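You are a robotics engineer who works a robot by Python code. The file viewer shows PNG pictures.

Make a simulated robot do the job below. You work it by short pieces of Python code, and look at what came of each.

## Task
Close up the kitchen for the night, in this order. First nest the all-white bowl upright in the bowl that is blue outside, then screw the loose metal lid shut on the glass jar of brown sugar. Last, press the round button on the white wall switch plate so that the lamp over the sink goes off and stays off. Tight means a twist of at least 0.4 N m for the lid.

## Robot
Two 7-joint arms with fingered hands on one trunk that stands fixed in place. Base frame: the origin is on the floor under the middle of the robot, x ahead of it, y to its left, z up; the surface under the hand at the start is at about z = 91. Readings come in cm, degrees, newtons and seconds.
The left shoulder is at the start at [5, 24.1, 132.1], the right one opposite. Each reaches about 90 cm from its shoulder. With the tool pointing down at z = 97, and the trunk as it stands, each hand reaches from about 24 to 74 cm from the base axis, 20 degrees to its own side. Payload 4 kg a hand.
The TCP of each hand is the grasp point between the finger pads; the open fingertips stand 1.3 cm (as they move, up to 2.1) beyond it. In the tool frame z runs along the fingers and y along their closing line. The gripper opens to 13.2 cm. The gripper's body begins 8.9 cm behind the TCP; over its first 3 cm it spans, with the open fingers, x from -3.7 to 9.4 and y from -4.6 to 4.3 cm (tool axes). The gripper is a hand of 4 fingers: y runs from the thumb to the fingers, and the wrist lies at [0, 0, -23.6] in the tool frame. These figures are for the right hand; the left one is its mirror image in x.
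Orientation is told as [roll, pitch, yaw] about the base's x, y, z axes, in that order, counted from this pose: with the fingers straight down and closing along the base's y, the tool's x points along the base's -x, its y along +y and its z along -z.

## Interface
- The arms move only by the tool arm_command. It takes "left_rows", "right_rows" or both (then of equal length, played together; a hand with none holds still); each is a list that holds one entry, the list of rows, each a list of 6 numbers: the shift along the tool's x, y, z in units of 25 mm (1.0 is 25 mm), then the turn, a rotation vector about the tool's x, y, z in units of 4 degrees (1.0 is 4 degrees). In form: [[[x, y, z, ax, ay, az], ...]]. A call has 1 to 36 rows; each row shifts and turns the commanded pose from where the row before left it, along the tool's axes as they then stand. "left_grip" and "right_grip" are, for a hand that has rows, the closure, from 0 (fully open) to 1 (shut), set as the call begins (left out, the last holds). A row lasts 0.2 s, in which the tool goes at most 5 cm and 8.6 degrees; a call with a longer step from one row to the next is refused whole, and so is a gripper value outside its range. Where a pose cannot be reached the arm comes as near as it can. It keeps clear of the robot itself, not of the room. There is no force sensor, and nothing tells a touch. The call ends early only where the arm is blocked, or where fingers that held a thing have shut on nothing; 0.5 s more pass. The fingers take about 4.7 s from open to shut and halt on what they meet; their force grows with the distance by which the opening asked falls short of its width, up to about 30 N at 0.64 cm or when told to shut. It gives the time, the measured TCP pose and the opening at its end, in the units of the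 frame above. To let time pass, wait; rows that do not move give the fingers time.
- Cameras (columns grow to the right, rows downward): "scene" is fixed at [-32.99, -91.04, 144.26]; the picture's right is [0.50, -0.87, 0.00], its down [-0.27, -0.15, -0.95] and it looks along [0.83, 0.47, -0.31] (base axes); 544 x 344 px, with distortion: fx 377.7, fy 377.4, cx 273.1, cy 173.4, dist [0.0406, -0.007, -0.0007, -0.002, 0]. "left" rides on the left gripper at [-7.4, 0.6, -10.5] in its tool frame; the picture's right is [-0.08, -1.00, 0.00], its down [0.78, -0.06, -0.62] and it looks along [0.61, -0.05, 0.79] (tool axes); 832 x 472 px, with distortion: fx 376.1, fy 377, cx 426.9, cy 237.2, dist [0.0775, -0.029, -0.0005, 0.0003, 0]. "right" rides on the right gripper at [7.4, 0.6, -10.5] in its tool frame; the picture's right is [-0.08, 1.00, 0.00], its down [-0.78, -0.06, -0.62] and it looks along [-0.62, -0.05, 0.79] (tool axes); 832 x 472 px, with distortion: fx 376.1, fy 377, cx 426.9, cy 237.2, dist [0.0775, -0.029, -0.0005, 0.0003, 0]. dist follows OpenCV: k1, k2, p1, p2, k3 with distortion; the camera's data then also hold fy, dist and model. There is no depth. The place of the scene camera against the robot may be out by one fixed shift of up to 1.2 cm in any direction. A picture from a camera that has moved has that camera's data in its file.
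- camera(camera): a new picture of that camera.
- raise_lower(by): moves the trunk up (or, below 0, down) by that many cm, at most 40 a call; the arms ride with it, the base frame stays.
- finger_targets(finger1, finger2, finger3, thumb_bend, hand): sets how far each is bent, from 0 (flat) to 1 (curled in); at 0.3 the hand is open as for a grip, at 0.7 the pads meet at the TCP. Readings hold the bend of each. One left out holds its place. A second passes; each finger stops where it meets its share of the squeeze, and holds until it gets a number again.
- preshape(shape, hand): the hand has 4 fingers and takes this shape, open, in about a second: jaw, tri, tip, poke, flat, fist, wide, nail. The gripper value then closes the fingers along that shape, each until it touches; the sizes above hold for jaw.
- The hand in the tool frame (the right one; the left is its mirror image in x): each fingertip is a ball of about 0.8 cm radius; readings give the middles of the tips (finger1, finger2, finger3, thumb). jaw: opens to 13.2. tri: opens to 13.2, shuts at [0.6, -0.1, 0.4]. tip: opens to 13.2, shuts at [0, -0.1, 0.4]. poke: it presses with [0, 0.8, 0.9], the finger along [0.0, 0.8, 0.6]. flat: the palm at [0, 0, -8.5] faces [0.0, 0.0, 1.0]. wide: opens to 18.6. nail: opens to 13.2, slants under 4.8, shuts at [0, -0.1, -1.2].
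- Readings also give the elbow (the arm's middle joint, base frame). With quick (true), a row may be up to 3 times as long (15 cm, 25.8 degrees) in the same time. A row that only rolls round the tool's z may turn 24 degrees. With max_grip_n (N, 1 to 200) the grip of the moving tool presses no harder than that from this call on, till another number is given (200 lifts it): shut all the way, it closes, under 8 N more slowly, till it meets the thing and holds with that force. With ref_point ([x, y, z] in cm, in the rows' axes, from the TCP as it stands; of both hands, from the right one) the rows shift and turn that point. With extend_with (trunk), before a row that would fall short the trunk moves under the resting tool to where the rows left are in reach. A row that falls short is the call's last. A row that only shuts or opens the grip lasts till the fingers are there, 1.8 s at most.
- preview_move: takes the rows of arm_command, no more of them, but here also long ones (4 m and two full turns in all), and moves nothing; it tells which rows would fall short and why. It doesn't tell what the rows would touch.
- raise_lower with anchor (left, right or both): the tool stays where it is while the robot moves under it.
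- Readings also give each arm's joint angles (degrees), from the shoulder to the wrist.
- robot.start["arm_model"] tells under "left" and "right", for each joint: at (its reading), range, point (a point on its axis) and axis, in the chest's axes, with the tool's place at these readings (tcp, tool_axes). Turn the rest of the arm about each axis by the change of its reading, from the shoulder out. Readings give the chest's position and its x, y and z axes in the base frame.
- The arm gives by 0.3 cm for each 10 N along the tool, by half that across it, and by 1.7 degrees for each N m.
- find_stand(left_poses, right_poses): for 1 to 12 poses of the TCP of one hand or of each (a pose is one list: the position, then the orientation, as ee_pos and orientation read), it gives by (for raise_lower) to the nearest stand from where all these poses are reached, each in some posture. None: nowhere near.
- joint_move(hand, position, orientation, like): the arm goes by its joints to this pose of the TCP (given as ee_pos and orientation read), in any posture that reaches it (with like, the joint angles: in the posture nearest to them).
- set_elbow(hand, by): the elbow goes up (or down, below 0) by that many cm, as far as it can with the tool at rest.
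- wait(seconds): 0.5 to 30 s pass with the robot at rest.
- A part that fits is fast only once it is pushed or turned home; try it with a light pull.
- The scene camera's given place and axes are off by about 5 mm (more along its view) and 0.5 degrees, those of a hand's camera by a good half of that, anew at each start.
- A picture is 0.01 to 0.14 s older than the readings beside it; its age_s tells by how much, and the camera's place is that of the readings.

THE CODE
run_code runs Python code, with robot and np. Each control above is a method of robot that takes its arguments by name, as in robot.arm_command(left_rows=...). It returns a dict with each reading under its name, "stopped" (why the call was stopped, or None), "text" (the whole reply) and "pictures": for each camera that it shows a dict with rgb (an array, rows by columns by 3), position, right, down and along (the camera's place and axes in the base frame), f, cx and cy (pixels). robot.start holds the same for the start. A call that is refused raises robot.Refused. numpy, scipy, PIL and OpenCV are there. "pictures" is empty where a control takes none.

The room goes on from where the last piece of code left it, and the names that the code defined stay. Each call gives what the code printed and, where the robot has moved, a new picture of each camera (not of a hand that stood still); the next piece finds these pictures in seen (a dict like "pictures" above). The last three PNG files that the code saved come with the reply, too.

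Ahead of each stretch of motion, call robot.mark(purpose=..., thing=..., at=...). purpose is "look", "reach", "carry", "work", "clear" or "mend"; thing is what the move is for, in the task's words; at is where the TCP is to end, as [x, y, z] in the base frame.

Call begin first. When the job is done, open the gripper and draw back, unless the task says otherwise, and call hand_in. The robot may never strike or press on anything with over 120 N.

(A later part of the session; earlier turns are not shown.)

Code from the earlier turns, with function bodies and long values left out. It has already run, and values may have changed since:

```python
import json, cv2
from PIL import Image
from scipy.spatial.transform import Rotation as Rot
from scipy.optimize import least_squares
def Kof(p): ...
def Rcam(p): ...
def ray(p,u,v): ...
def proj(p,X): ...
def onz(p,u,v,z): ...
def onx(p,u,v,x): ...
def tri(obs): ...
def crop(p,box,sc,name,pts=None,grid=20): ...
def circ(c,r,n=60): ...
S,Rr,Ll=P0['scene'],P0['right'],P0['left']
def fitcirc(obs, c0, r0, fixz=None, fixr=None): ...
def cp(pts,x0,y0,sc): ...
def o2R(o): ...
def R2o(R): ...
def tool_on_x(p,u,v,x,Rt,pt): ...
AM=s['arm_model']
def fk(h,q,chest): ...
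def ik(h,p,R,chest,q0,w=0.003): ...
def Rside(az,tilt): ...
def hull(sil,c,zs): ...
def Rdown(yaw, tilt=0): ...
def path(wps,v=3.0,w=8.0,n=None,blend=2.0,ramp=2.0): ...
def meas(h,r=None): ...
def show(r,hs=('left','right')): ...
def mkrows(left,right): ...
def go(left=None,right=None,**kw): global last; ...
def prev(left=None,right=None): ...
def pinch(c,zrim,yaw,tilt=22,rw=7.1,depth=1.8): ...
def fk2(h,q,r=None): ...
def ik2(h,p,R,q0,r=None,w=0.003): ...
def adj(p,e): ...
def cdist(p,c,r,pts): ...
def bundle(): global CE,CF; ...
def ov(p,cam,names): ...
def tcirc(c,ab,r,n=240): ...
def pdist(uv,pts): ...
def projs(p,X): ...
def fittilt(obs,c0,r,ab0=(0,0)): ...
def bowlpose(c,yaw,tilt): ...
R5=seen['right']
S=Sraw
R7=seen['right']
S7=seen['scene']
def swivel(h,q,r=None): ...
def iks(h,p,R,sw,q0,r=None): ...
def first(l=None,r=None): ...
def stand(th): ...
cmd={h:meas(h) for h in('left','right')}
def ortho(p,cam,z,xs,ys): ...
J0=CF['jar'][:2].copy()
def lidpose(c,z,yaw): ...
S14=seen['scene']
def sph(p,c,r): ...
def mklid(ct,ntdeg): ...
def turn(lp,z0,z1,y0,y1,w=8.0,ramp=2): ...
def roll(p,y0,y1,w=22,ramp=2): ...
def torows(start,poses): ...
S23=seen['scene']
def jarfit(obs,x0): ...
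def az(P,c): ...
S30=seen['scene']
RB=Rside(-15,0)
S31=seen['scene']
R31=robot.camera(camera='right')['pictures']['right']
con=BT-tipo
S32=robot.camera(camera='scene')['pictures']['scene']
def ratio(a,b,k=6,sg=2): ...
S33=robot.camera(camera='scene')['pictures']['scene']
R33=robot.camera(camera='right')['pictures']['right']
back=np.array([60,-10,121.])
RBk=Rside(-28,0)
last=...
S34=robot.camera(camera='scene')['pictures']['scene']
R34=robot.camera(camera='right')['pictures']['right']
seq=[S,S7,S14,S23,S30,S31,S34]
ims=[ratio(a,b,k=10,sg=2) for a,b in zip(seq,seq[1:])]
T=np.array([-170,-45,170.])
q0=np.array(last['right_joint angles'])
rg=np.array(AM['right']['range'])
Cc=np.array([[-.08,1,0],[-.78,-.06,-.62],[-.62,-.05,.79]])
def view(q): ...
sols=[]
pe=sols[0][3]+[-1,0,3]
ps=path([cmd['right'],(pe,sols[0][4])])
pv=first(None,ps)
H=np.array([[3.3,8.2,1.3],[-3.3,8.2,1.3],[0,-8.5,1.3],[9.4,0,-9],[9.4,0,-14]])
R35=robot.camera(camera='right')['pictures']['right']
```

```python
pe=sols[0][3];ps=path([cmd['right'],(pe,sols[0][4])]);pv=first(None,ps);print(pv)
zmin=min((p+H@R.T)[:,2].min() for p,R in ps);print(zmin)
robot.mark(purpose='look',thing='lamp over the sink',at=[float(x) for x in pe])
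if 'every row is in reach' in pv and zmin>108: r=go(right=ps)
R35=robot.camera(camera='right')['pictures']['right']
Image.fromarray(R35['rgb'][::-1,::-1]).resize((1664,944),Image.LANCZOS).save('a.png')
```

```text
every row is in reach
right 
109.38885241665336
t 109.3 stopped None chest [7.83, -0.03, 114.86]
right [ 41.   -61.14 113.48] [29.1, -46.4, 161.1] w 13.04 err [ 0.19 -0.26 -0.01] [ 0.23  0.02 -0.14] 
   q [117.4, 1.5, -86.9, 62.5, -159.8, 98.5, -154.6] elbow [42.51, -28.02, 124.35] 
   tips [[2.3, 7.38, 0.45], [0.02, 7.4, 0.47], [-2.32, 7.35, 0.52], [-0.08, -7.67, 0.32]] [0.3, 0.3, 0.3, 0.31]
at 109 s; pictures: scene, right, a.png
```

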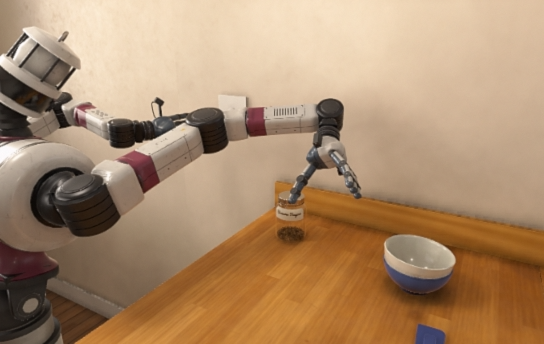

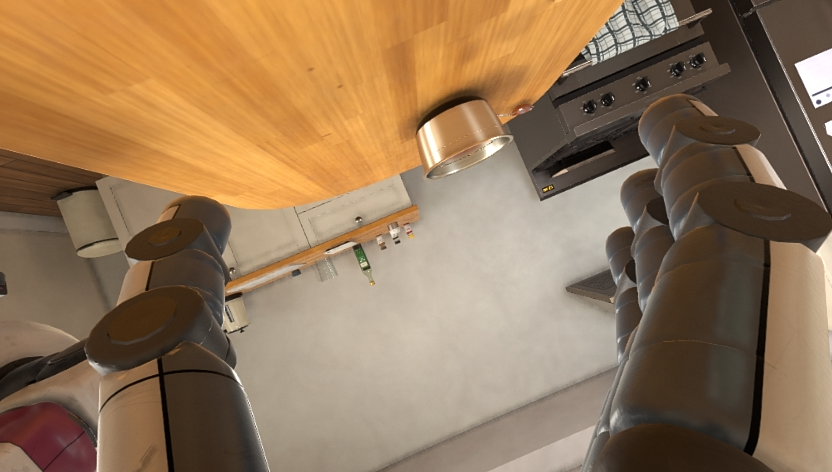

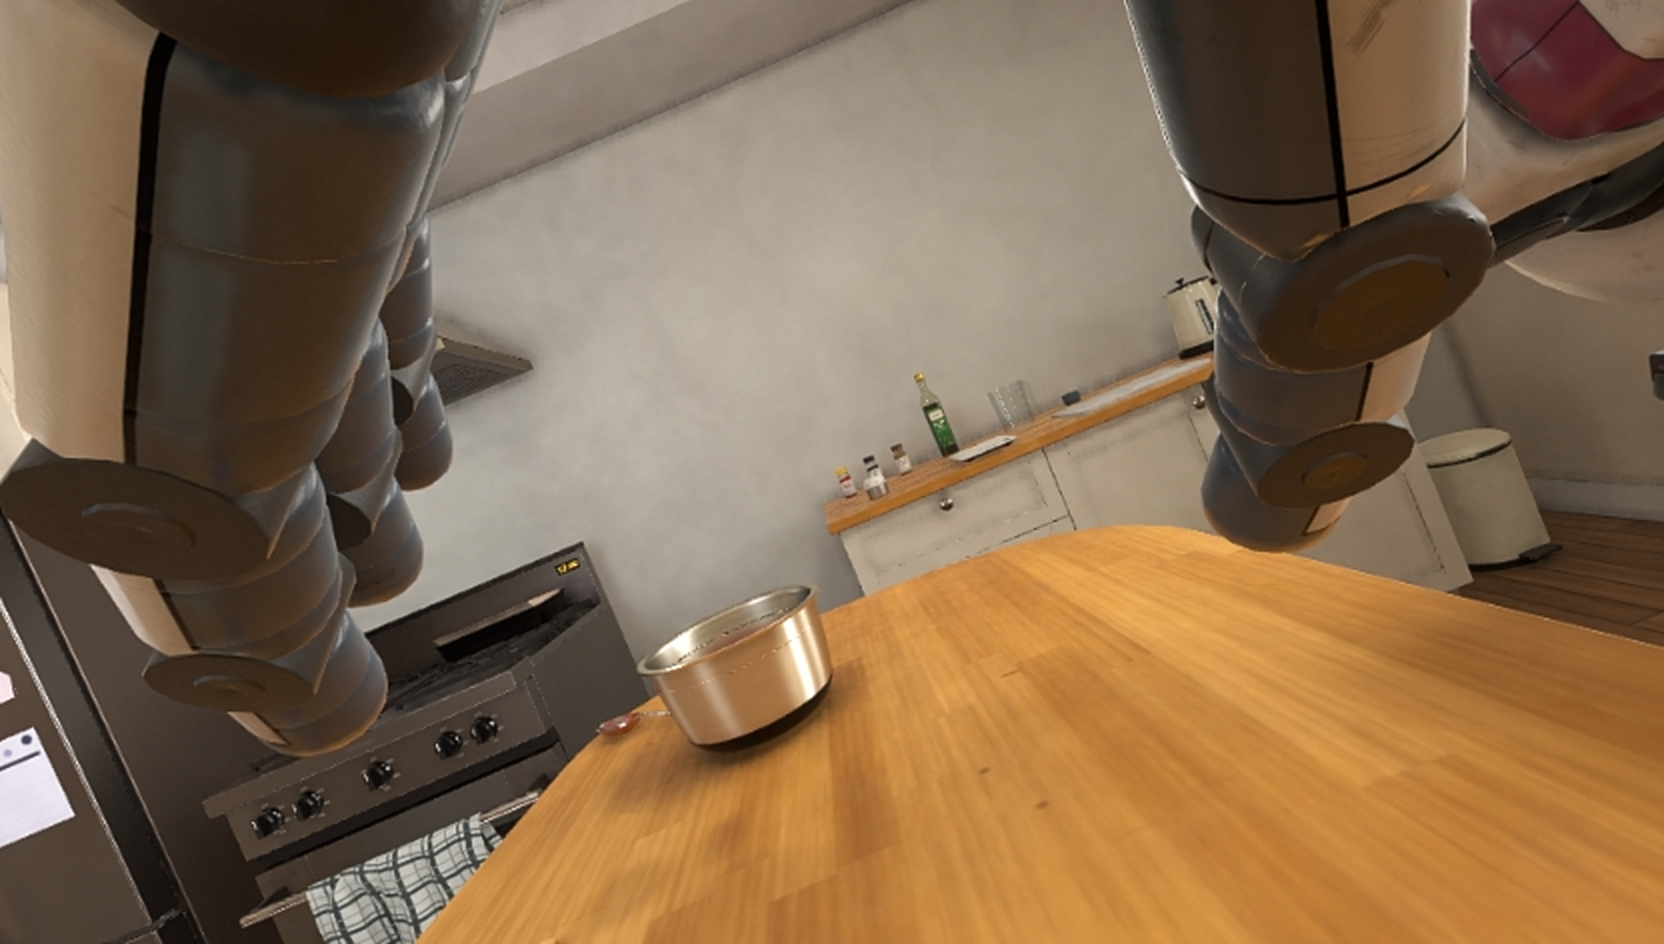

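```python
def pano(pics,az0=150,az1=300,e0=-30,e1=35,k=10):
    A,E=np.meshgrid(np.radians(np.arange(az1,az0,-1/k)),np.radians(np.arange(e1,e0,-1/k)))
    D=np.stack([np.cos(E)*np.cos(A),np.cos(E)*np.sin(A),np.sin(E)],-1);out=np.zeros(D.shape,np.uint8)
    for p in pics:
        X=D@Rcam(p).T;z=np.maximum(X[...,2],1e-3);x=X[...,0]/z;y=X[...,1]/z;r2=x*x+y*y;g=1+p['dist'][0]*r2+p['dist'][1]*r2*r2
        u=p['cx']+p['f']*x*g;v=p['cy']+p['fy']*y*g;ok=(r2<1.8)&(u>0)&(u<831)&(v>0)&(v<471)
        im=cv2.remap(p['rgb'],np.where(ok,u,0).astype(np.float32),np.where(ok,v,0).astype(np.float32),cv2.INTER_CUBIC);out[ok]=im[ok]
    for a in range(az0,az1,10):cv2.putText(out,str(a),(int((az1-a)*k)-12,14),0,.45,(0,255,0),1)
    return out
Image.fromarray(pano([R35,Rr,R5],170,320)).save('a.png')
bef={'rgb':np.mean([x['rgb']/x['rgb'][20:80,400:540].mean()*180 for x in(S30,S31)],0)};aft={'rgb':np.mean([x['rgb']/x['rgb'][20:80,400:540].mean()*180 for x in(S32,S33,S34)],0)}
Image.fromarray(cv2.resize(ratio(bef,aft,k=10,sg=.7)[170:344,250:544],None,fx=5,fy=5,interpolation=cv2.INTER_CUBIC)).save('b.png')
```

```text
at 109 s; pictures: a.png, b.png
```

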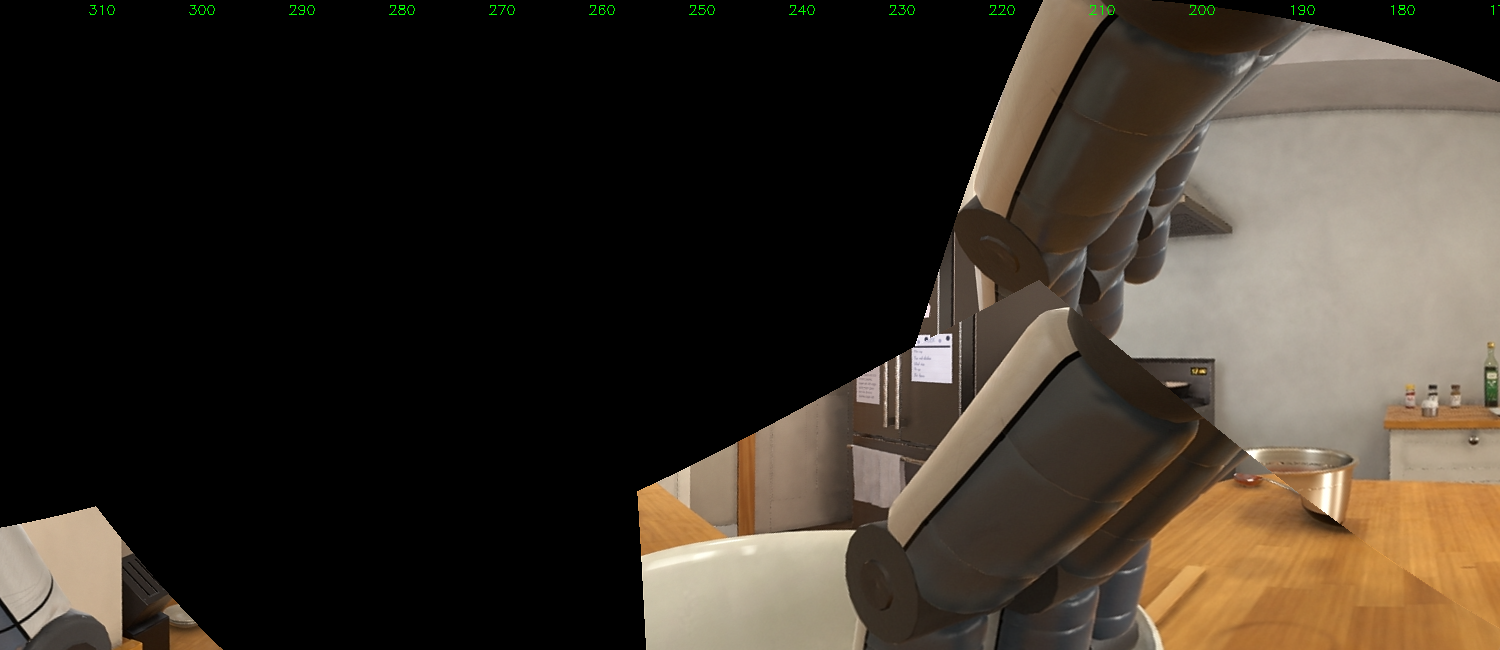

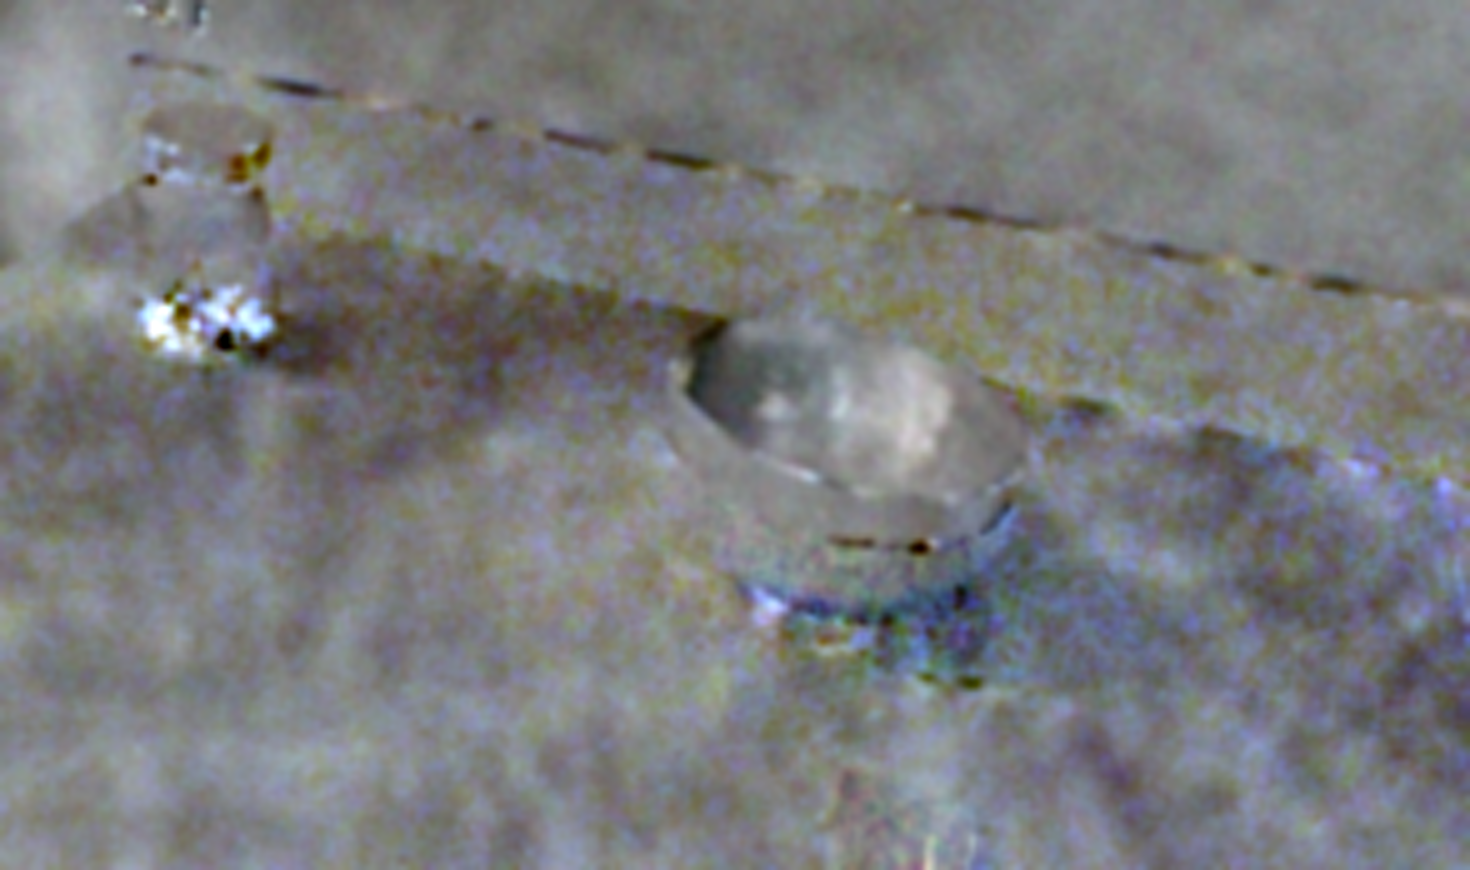

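```python
T=np.array([62,-240,155.]);q0=np.array(last['right_joint angles']);sols=[]
for u,v in((440,130),(440,240),(440,320)):
    dd=np.array([(u-427)/376,(v-237)/377,1]);dd/=np.linalg.norm(dd)
    for seed in (q0,q0+[0,0,0,0,40,-50,0],q0+[0,0,0,0,80,-30,40]):
        def res(q):
            d,p,R,P,c=view(q)
            return np.r_[300*(d-dd),(q-q0)*[1.5,1.5,1.2,1.2,.6,.6,.35]*.1,max(0,117-p[2]),max(0,p[0]-55),max(0,P[5][0]-58)]
        f=least_squares(res,np.clip(seed,rg[:,0]+13,rg[:,1]-13),bounds=(rg[:,0]+12,rg[:,1]-12))
        d,p,R,P,c=view(f.x);sols.append((f.cost,(u,v),f.x,p,R,P[5],c))
sols.sort(key=lambda s:s[0])
for s_ in sols[::3]:
    print(round(s_[0],1),s_[1],np.round(s_[2]),s_[3],R2o(s_[4]),s_[5],s_[6],np.degrees(Rot.from_matrix(s_[4]@cmd['right'][1].T).magnitude()))
    ps=path([cmd['right'],(s_[3],s_[4])]);print(len(ps),first(None,ps),min((p+H@R.T)[:,2].min() for p,R in ps),max((p+H@R.T)[:,0].max() for p,R in ps))
```

```text
21.4 (440, 130) [ 139.   -5. -105.   58. -139.   20. -111.] [ 55.62 -68.9  160.7 ] [ 111.81   47.5  -147.36] [ 49.24 -46.94 154.76] [ 56.53 -56.48 163.9 ] 124.48016619007957
19 every row is in reach
right  110.32735272566987 62.574385867961766
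27.4 (440, 240) [ 139.   -6. -109.   57. -142.    7.  -96.] [ 55.48 -63.52 168.97] [ 139.78   48.02 -118.71] [ 48.54 -44.43 156.9 ] [ 54.24 -50.72 169.37] 144.5227894910991
22 every row is in reach
right  110.3331802779899 63.51691186967034
31.9 (440, 320) [ 140.   -8. -111.   56. -140.   -1.  -97.] [ 55.45 -58.31 174.39] [ 149.     39.61 -107.94] [ 47.85 -42.29 158.78] [ 53.28 -45.79 172.42] 154.35187035152046
23 every row is in reach
right  110.36443497378141 63.663199341973865
at 109 s; pictures: scene
```

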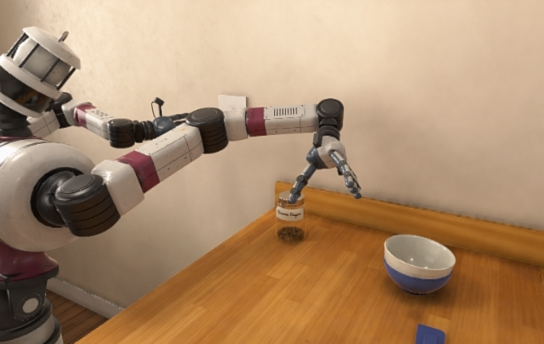

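```python
sols=[]
for u,v in((440,130),(520,150),(440,200)):
    dd=np.array([(u-427)/376,(v-237)/377,1]);dd/=np.linalg.norm(dd)
    def res(q):
        d,p,R,P,c=view(q)
        return np.r_[300*(d-dd),(q-q0)*.02,.1*np.degrees(Rot.from_matrix(R@cmd['right'][1].T).as_rotvec()),.2*(p-cmd['right'][0]),3*max(0,117-p[2]),3*max(0,p[2]-135),3*max(0,116-c[2]),3*max(0,118-P[5][2]),max(0,P[5][0]-58)]
    f=least_squares(res,np.clip(q0,rg[:,0]+13,rg[:,1]-13),bounds=(rg[:,0]+12,rg[:,1]-12))
    d,p,R,P,c=view(f.x);sols.append((f.cost,(u,v),f.x,p,R,P[5],c))
for s_ in sols:
    print(round(s_[0],1),s_[1],np.round(s_[2]),s_[3],R2o(s_[4]),s_[5],s_[6],np.degrees(Rot.from_matrix(s_[4]@cmd['right'][1].T).magnitude()))
    ps=path([cmd['right'],(s_[3],s_[4])]);print(len(ps),first(None,ps),min((p+H@R.T)[:,2].min() for p,R in ps),max((p+H@R.T)[:,0].max() for p,R in ps))
```

```text
55.0 (440, 130) [ 107.  -11.  -90.   80. -152.    5. -160.] [ 64.75 -71.68 119.63] [  88.91  -35.7  -162.83] [ 58.02 -49.04 119.99] [ 67.85 -59.75 115.96] 87.7664612944618
13 every row is in reach
right  109.79800049600956 72.3025853703061
47.6 (520, 150) [ 115.  -11.  -81.   79. -152.   11. -160.] [ 64.38 -70.9  116.94] [  77.8   -27.63 -159.23] [ 58.34 -48.49 121.36] [ 68.13 -58.64 116.  ] 80.60946055487162
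13 every row is in reach
right  108.84411794584675 71.53022213693949
65.8 (440, 200) [ 114.  -11.  -79.   80. -152.   -6. -160.] [ 68.97 -69.52 118.39] [  87.66  -27.09 -151.76] [ 58.17 -48.52 119.25] [ 70.23 -56.96 115.94] 95.45264967151557
14 every row is in reach
right  109.21537349922525 75.5936259799378
at 109 s; pictures: scene
```

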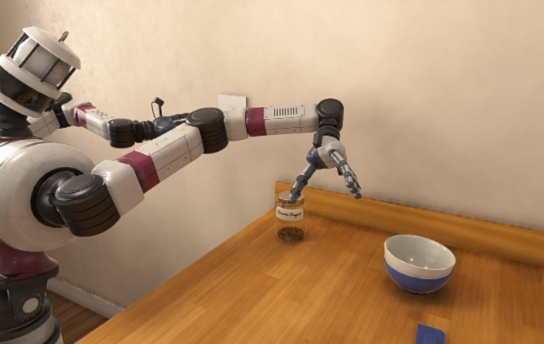

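```python
pe=np.array([49,-76,123.]);ps=path([cmd['right'],(pe,sols[1][4])]);pv=first(None,ps);print(pv)
zmin=min((p+H@R.T)[:,2].min() for p,R in ps);print(zmin,max((p+H@R.T)[:,0].max() for p,R in ps))
robot.mark(purpose='look',thing='lamp over the sink',at=[float(x) for x in pe])
if 'every row is in reach' in pv and zmin>108: r=go(right=ps)
R36=robot.camera(camera='right')['pictures']['right']
Image.fromarray(pano([R36],215,335,-40,50,12)).save('a.png')
```

```text
right hand would fall short: row 13 (row 13: joint 5, 7 at its end (1 is at the shoulder); short by 0.5 cm and 2.0 degrees; another posture of the arm reaches the last pose; with extend_with the robot looks for a place from which the rows are in reach)
right 
109.9090030704938 58.199851042551
at 109 s; pictures: scene, a.png
```

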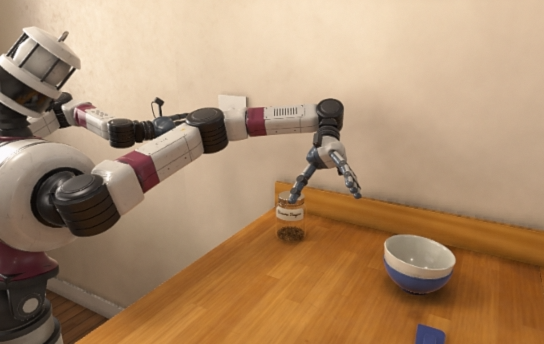

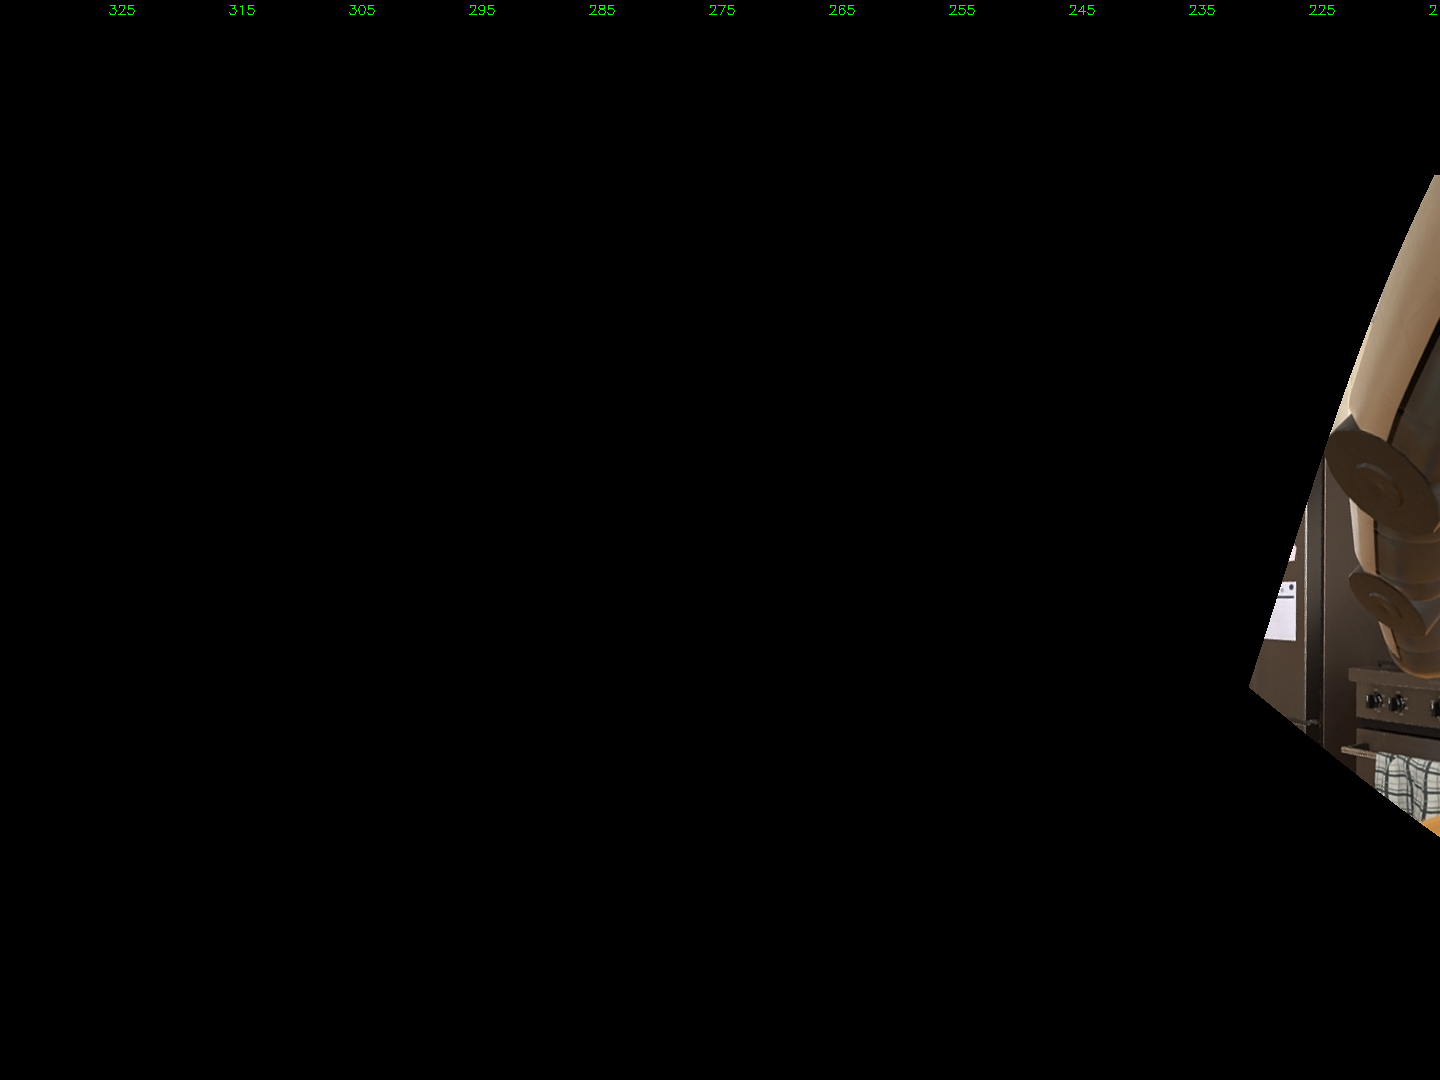

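```python
done=False
for pe,rl in (([54,-75,122],0),([52,-76,122],12),([55,-74,121],15),([58,-73,119],0)):
    pe=np.array(pe,float);Re=sols[1][4]@Rot.from_rotvec([0,0,np.radians(rl)]).as_matrix()
    ps=path([cmd['right'],(pe,Re)]);pv=first(None,ps);zmin=min((p+H@R.T)[:,2].min() for p,R in ps);print(pe,rl,pv,zmin)
    if 'every row is in reach' in pv and zmin>108:
        robot.mark(purpose='look',thing='lamp over the sink',at=[float(x) for x in pe]);r=go(right=ps);break
R36=robot.camera(camera='right')['pictures']['right']
Image.fromarray(pano([R36],215,335,-40,50,12)).save('a.png')
```

```text
[ 54. -75. 122.] 0 every row is in reach
right  109.88627579776653
t 112.3 stopped None chest [7.88, -0.04, 114.84]
right [ 54.11 -75.08 121.87] [78.0, -27.6, -159.1] w 13.04 err [ 0.11 -0.08 -0.13] [-0.15 -0.09  0.22] 
   q [134.2, -6.8, -70.9, 94.5, -158.5, -4.8, -173.6] elbow [38.92, -22.82, 132.56] 
   tips [[2.3, 7.38, 0.45], [0.02, 7.4, 0.47], [-2.32, 7.35, 0.52], [-0.08, -7.67, 0.32]] [0.3, 0.3, 0.3, 0.31]
at 112 s; pictures: scene, right, left, a.png
```

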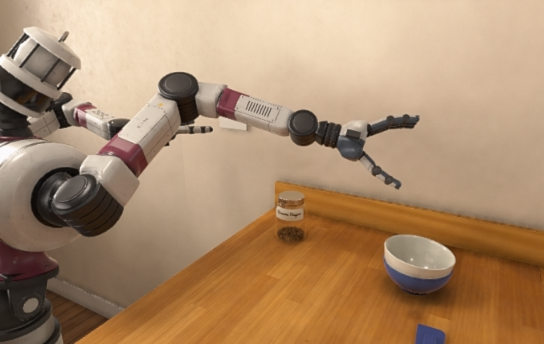

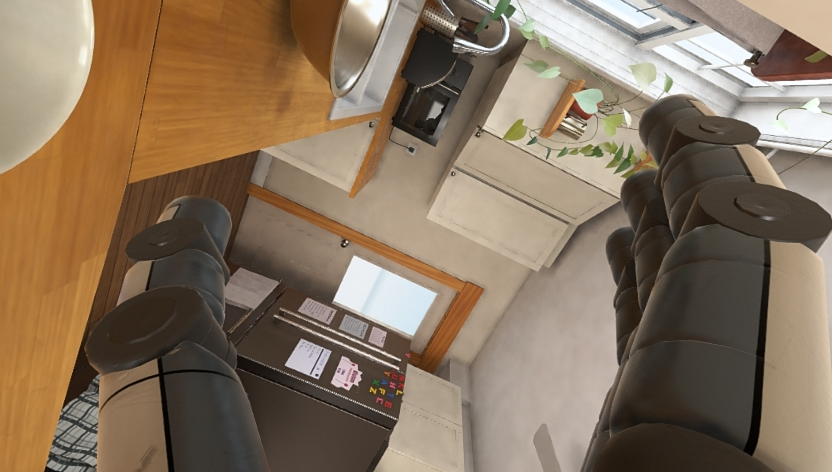

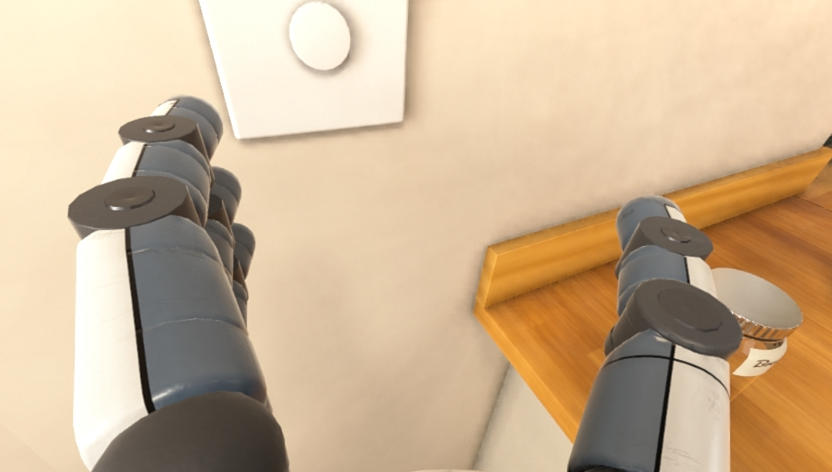

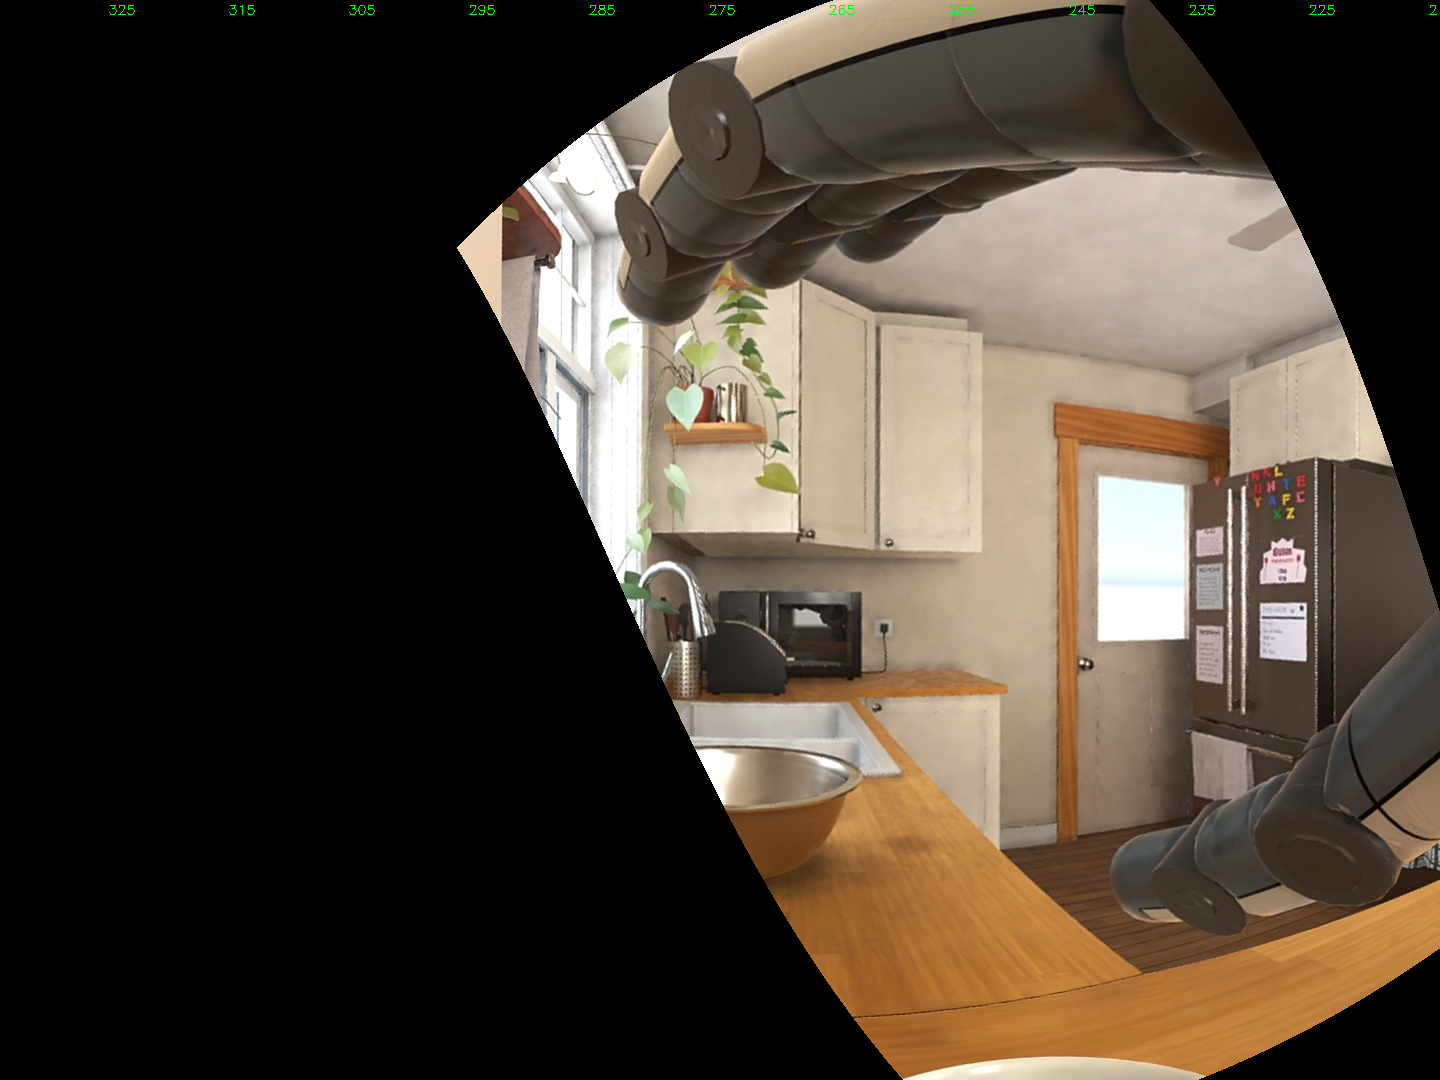

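```python
p_,R_=cmd['right'];w_=p_-23.6*R_[:,2]
for rl in (0,10,20):
    Re=R_@Rot.from_rotvec([-np.radians(24),0,0]).as_matrix()@Rot.from_rotvec([0,0,np.radians(rl)]).as_matrix();pe=w_+23.6*Re[:,2]
    ps=path([cmd['right'],(pe,Re)],w=6);pv=first(None,ps);print(pe,rl,pv)
    if 'every row is in reach' in pv:
        robot.mark(purpose='look',thing='lamp over the sink',at=[float(x) for x in pe]);r=go(right=ps);break
R37=robot.camera(camera='right')['pictures']['right']
Image.fromarray(pano([R37],230,310,-15,60,14)).save('a.png')
```

```text
[ 58.27 -73.42 130.69] 0 every row is in reach
right 
t 113.9 stopped None chest [7.83, -0.02, 114.85]
right [ 58.37 -73.65 130.8 ] [101.6, -27.4, -159.2] w 13.04 err [ 0.1  -0.23  0.11] [ 0.25 -0.15 -0.06] 
   q [128.9, -8.2, -77.3, 94.3, -158.8, -25.8, -166.6] elbow [40.22, -22.13, 130.24] 
   tips [[2.3, 7.38, 0.45], [0.02, 7.4, 0.47], [-2.32, 7.35, 0.52], [-0.08, -7.67, 0.32]] [0.3, 0.3, 0.3, 0.31]
at 114 s; pictures: scene, right, left, a.png
```

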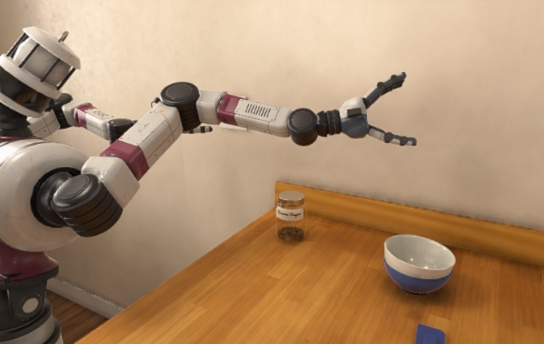

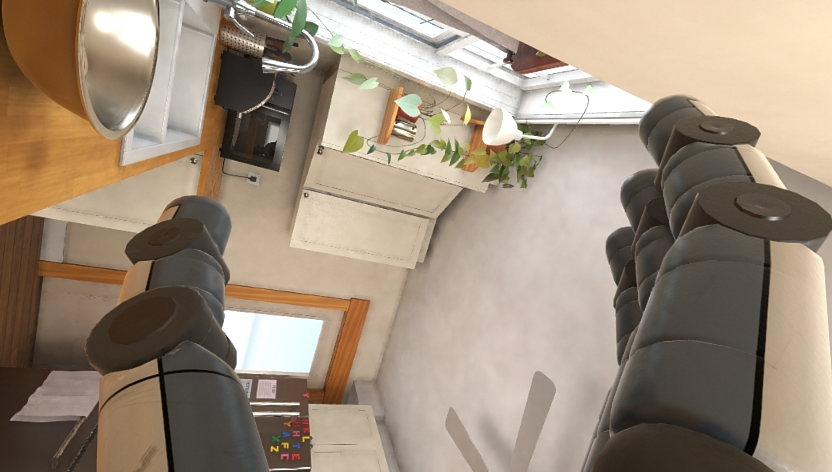

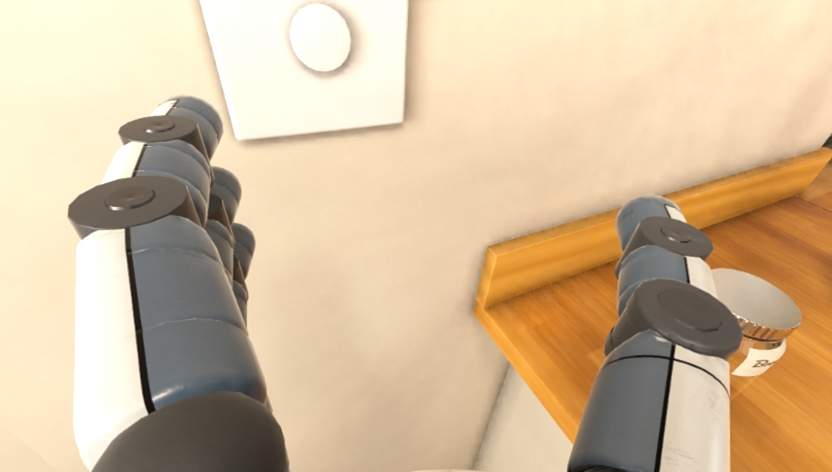

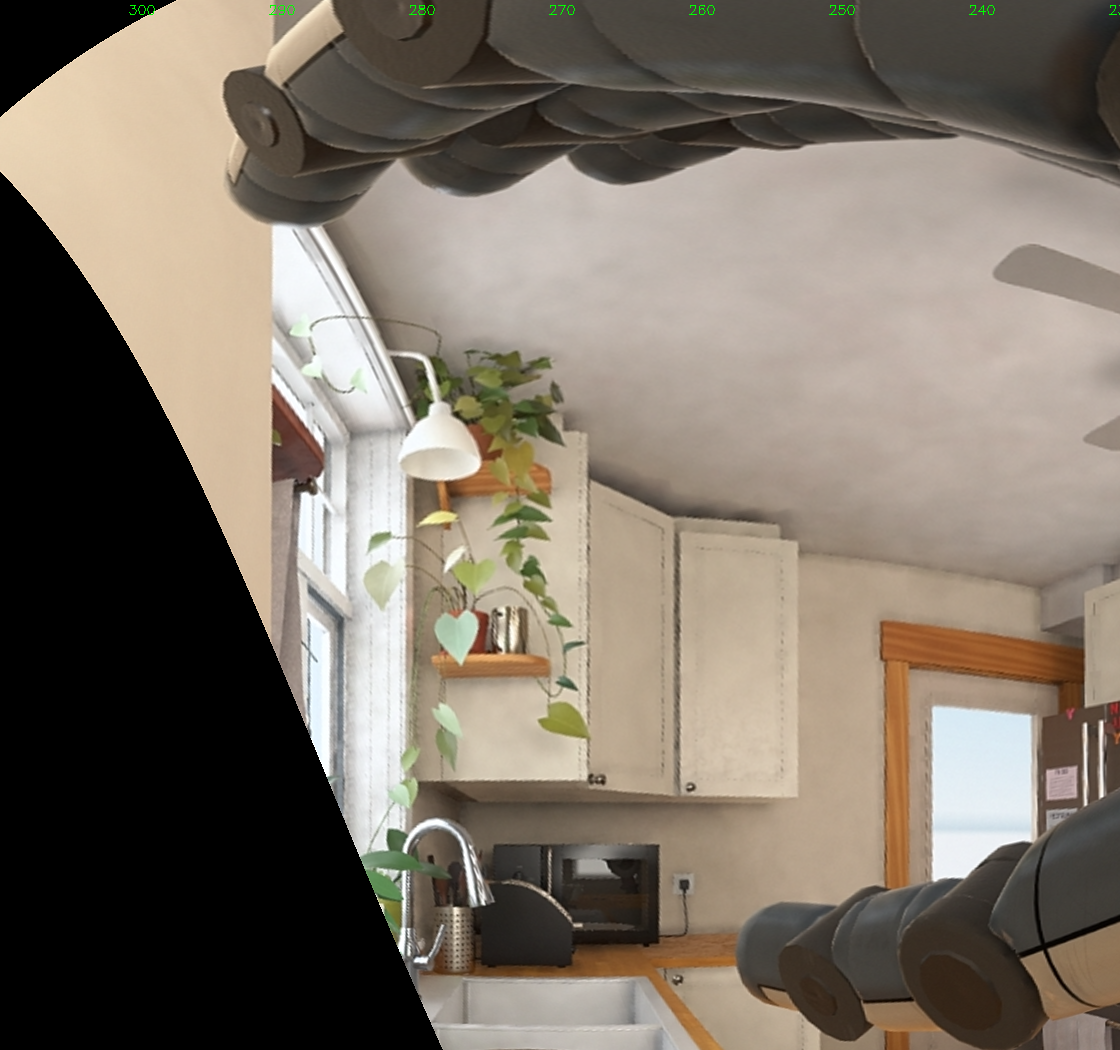

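```python
Image.fromarray(np.rot90(crop(R37,(450,80,570,170),8,None,grid=0))).save('a.png')
print('inside shade',R37['rgb'][122:130,489:495].mean((0,1)),'outside',R37['rgb'][124:132,506:514].mean((0,1)))
SE=seen['scene']
Image.fromarray(np.vstack([crop(S,(200,175,480,344),4,None,grid=0),crop(SE,(200,175,480,344),4,None,grid=0)])).save('b.png')
w7=cp([(300,3),(250,130),(220,290),(211,450),(228,610),(280,735),(370,828),(470,872),(560,882),(1070,460),(1125,340),(1165,200),(1188,40)],350,0,4)
fittilt([('right',R7,w7)],[49.95,-81.5,100.4],7.56)
print('jar now',onz(adj(R34,CE['right']),413,230,103.95),'start',J0)
```

```text
inside shade [220.56 213.27 196.5 ] outside [243.81 244.36 239.2 ]
centre [ 50.19 -81.49 100.36] tilt [4.17 0.58] 4.2 rms 0.5543673796884481
jar now [ 58.04 -44.71 103.95] start [ 57.92 -44.57]
at 114 s; pictures: a.png, b.png
```

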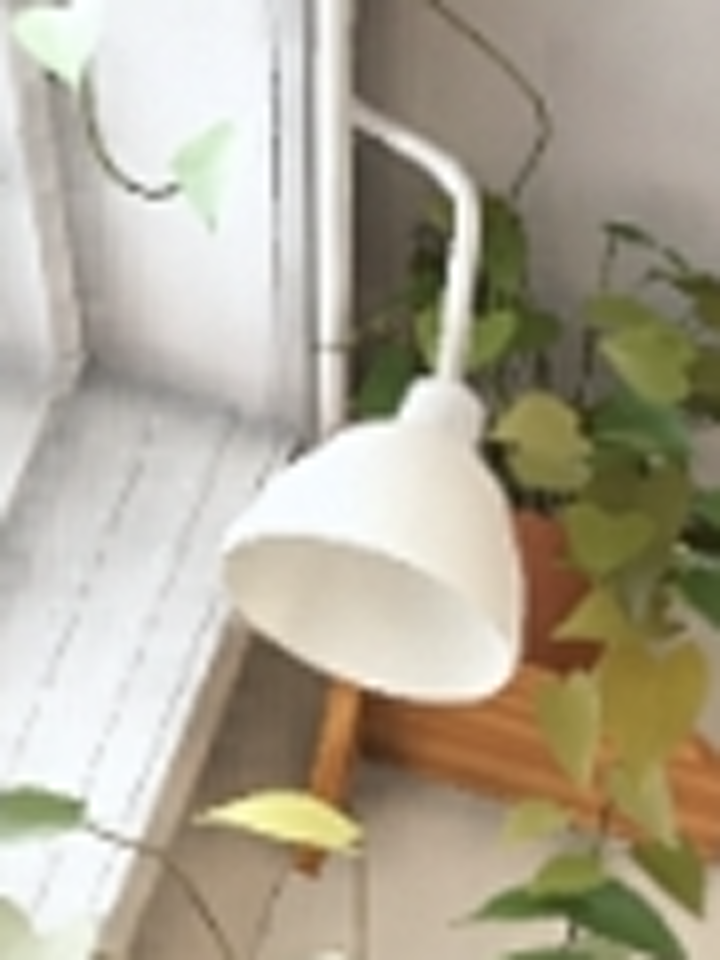

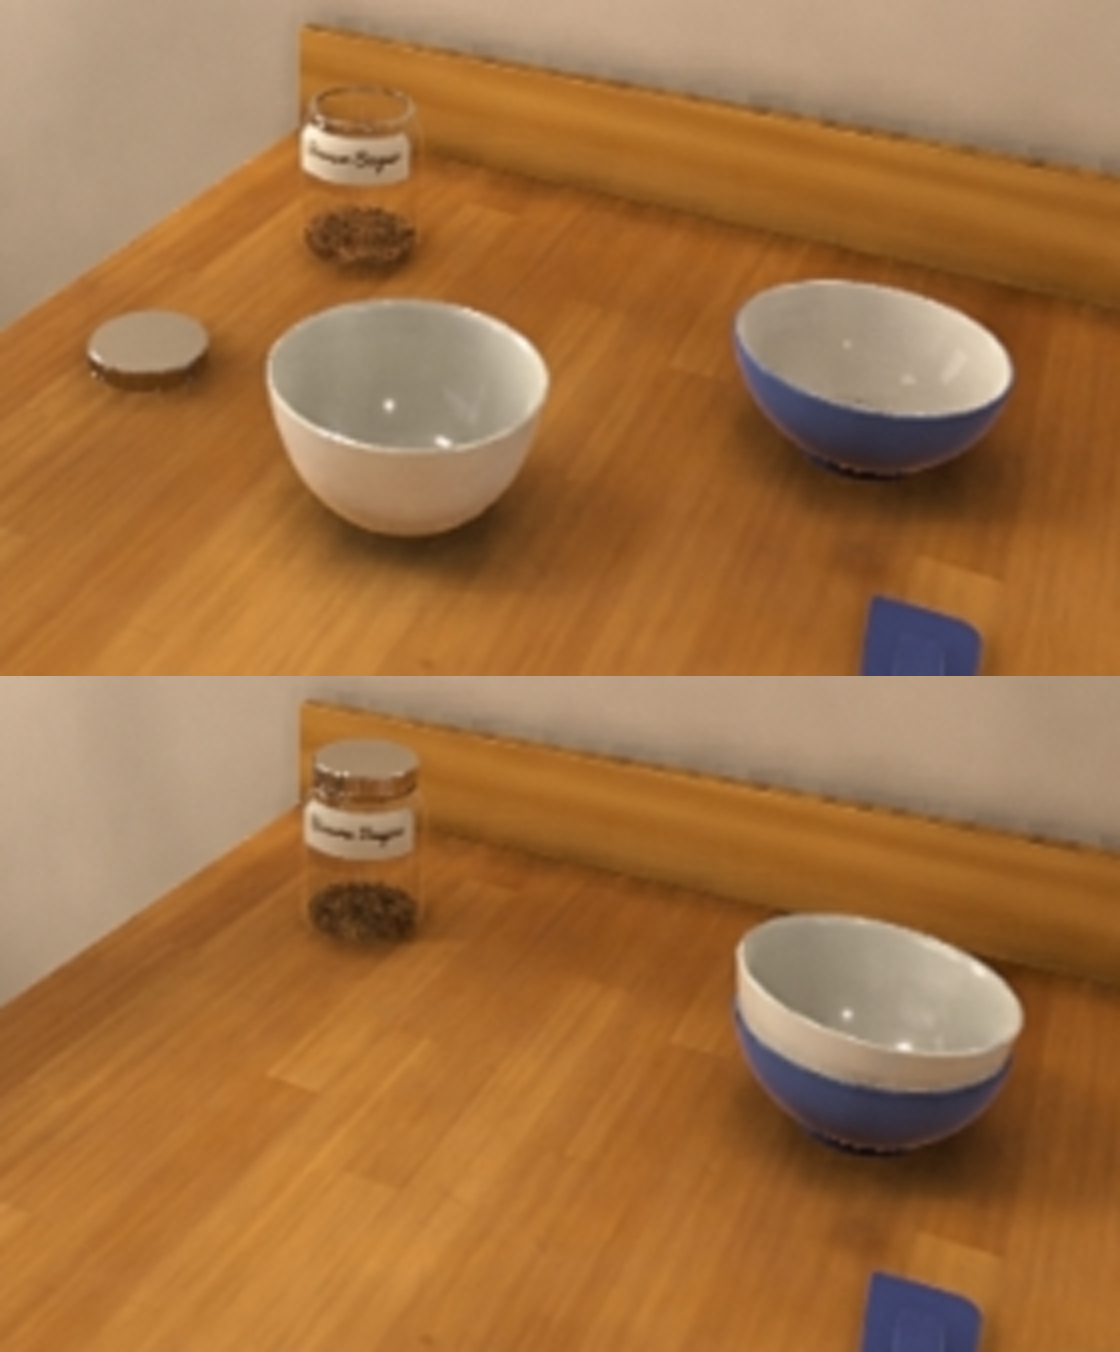

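Request:
hand_in()

```text
Handed in.
```

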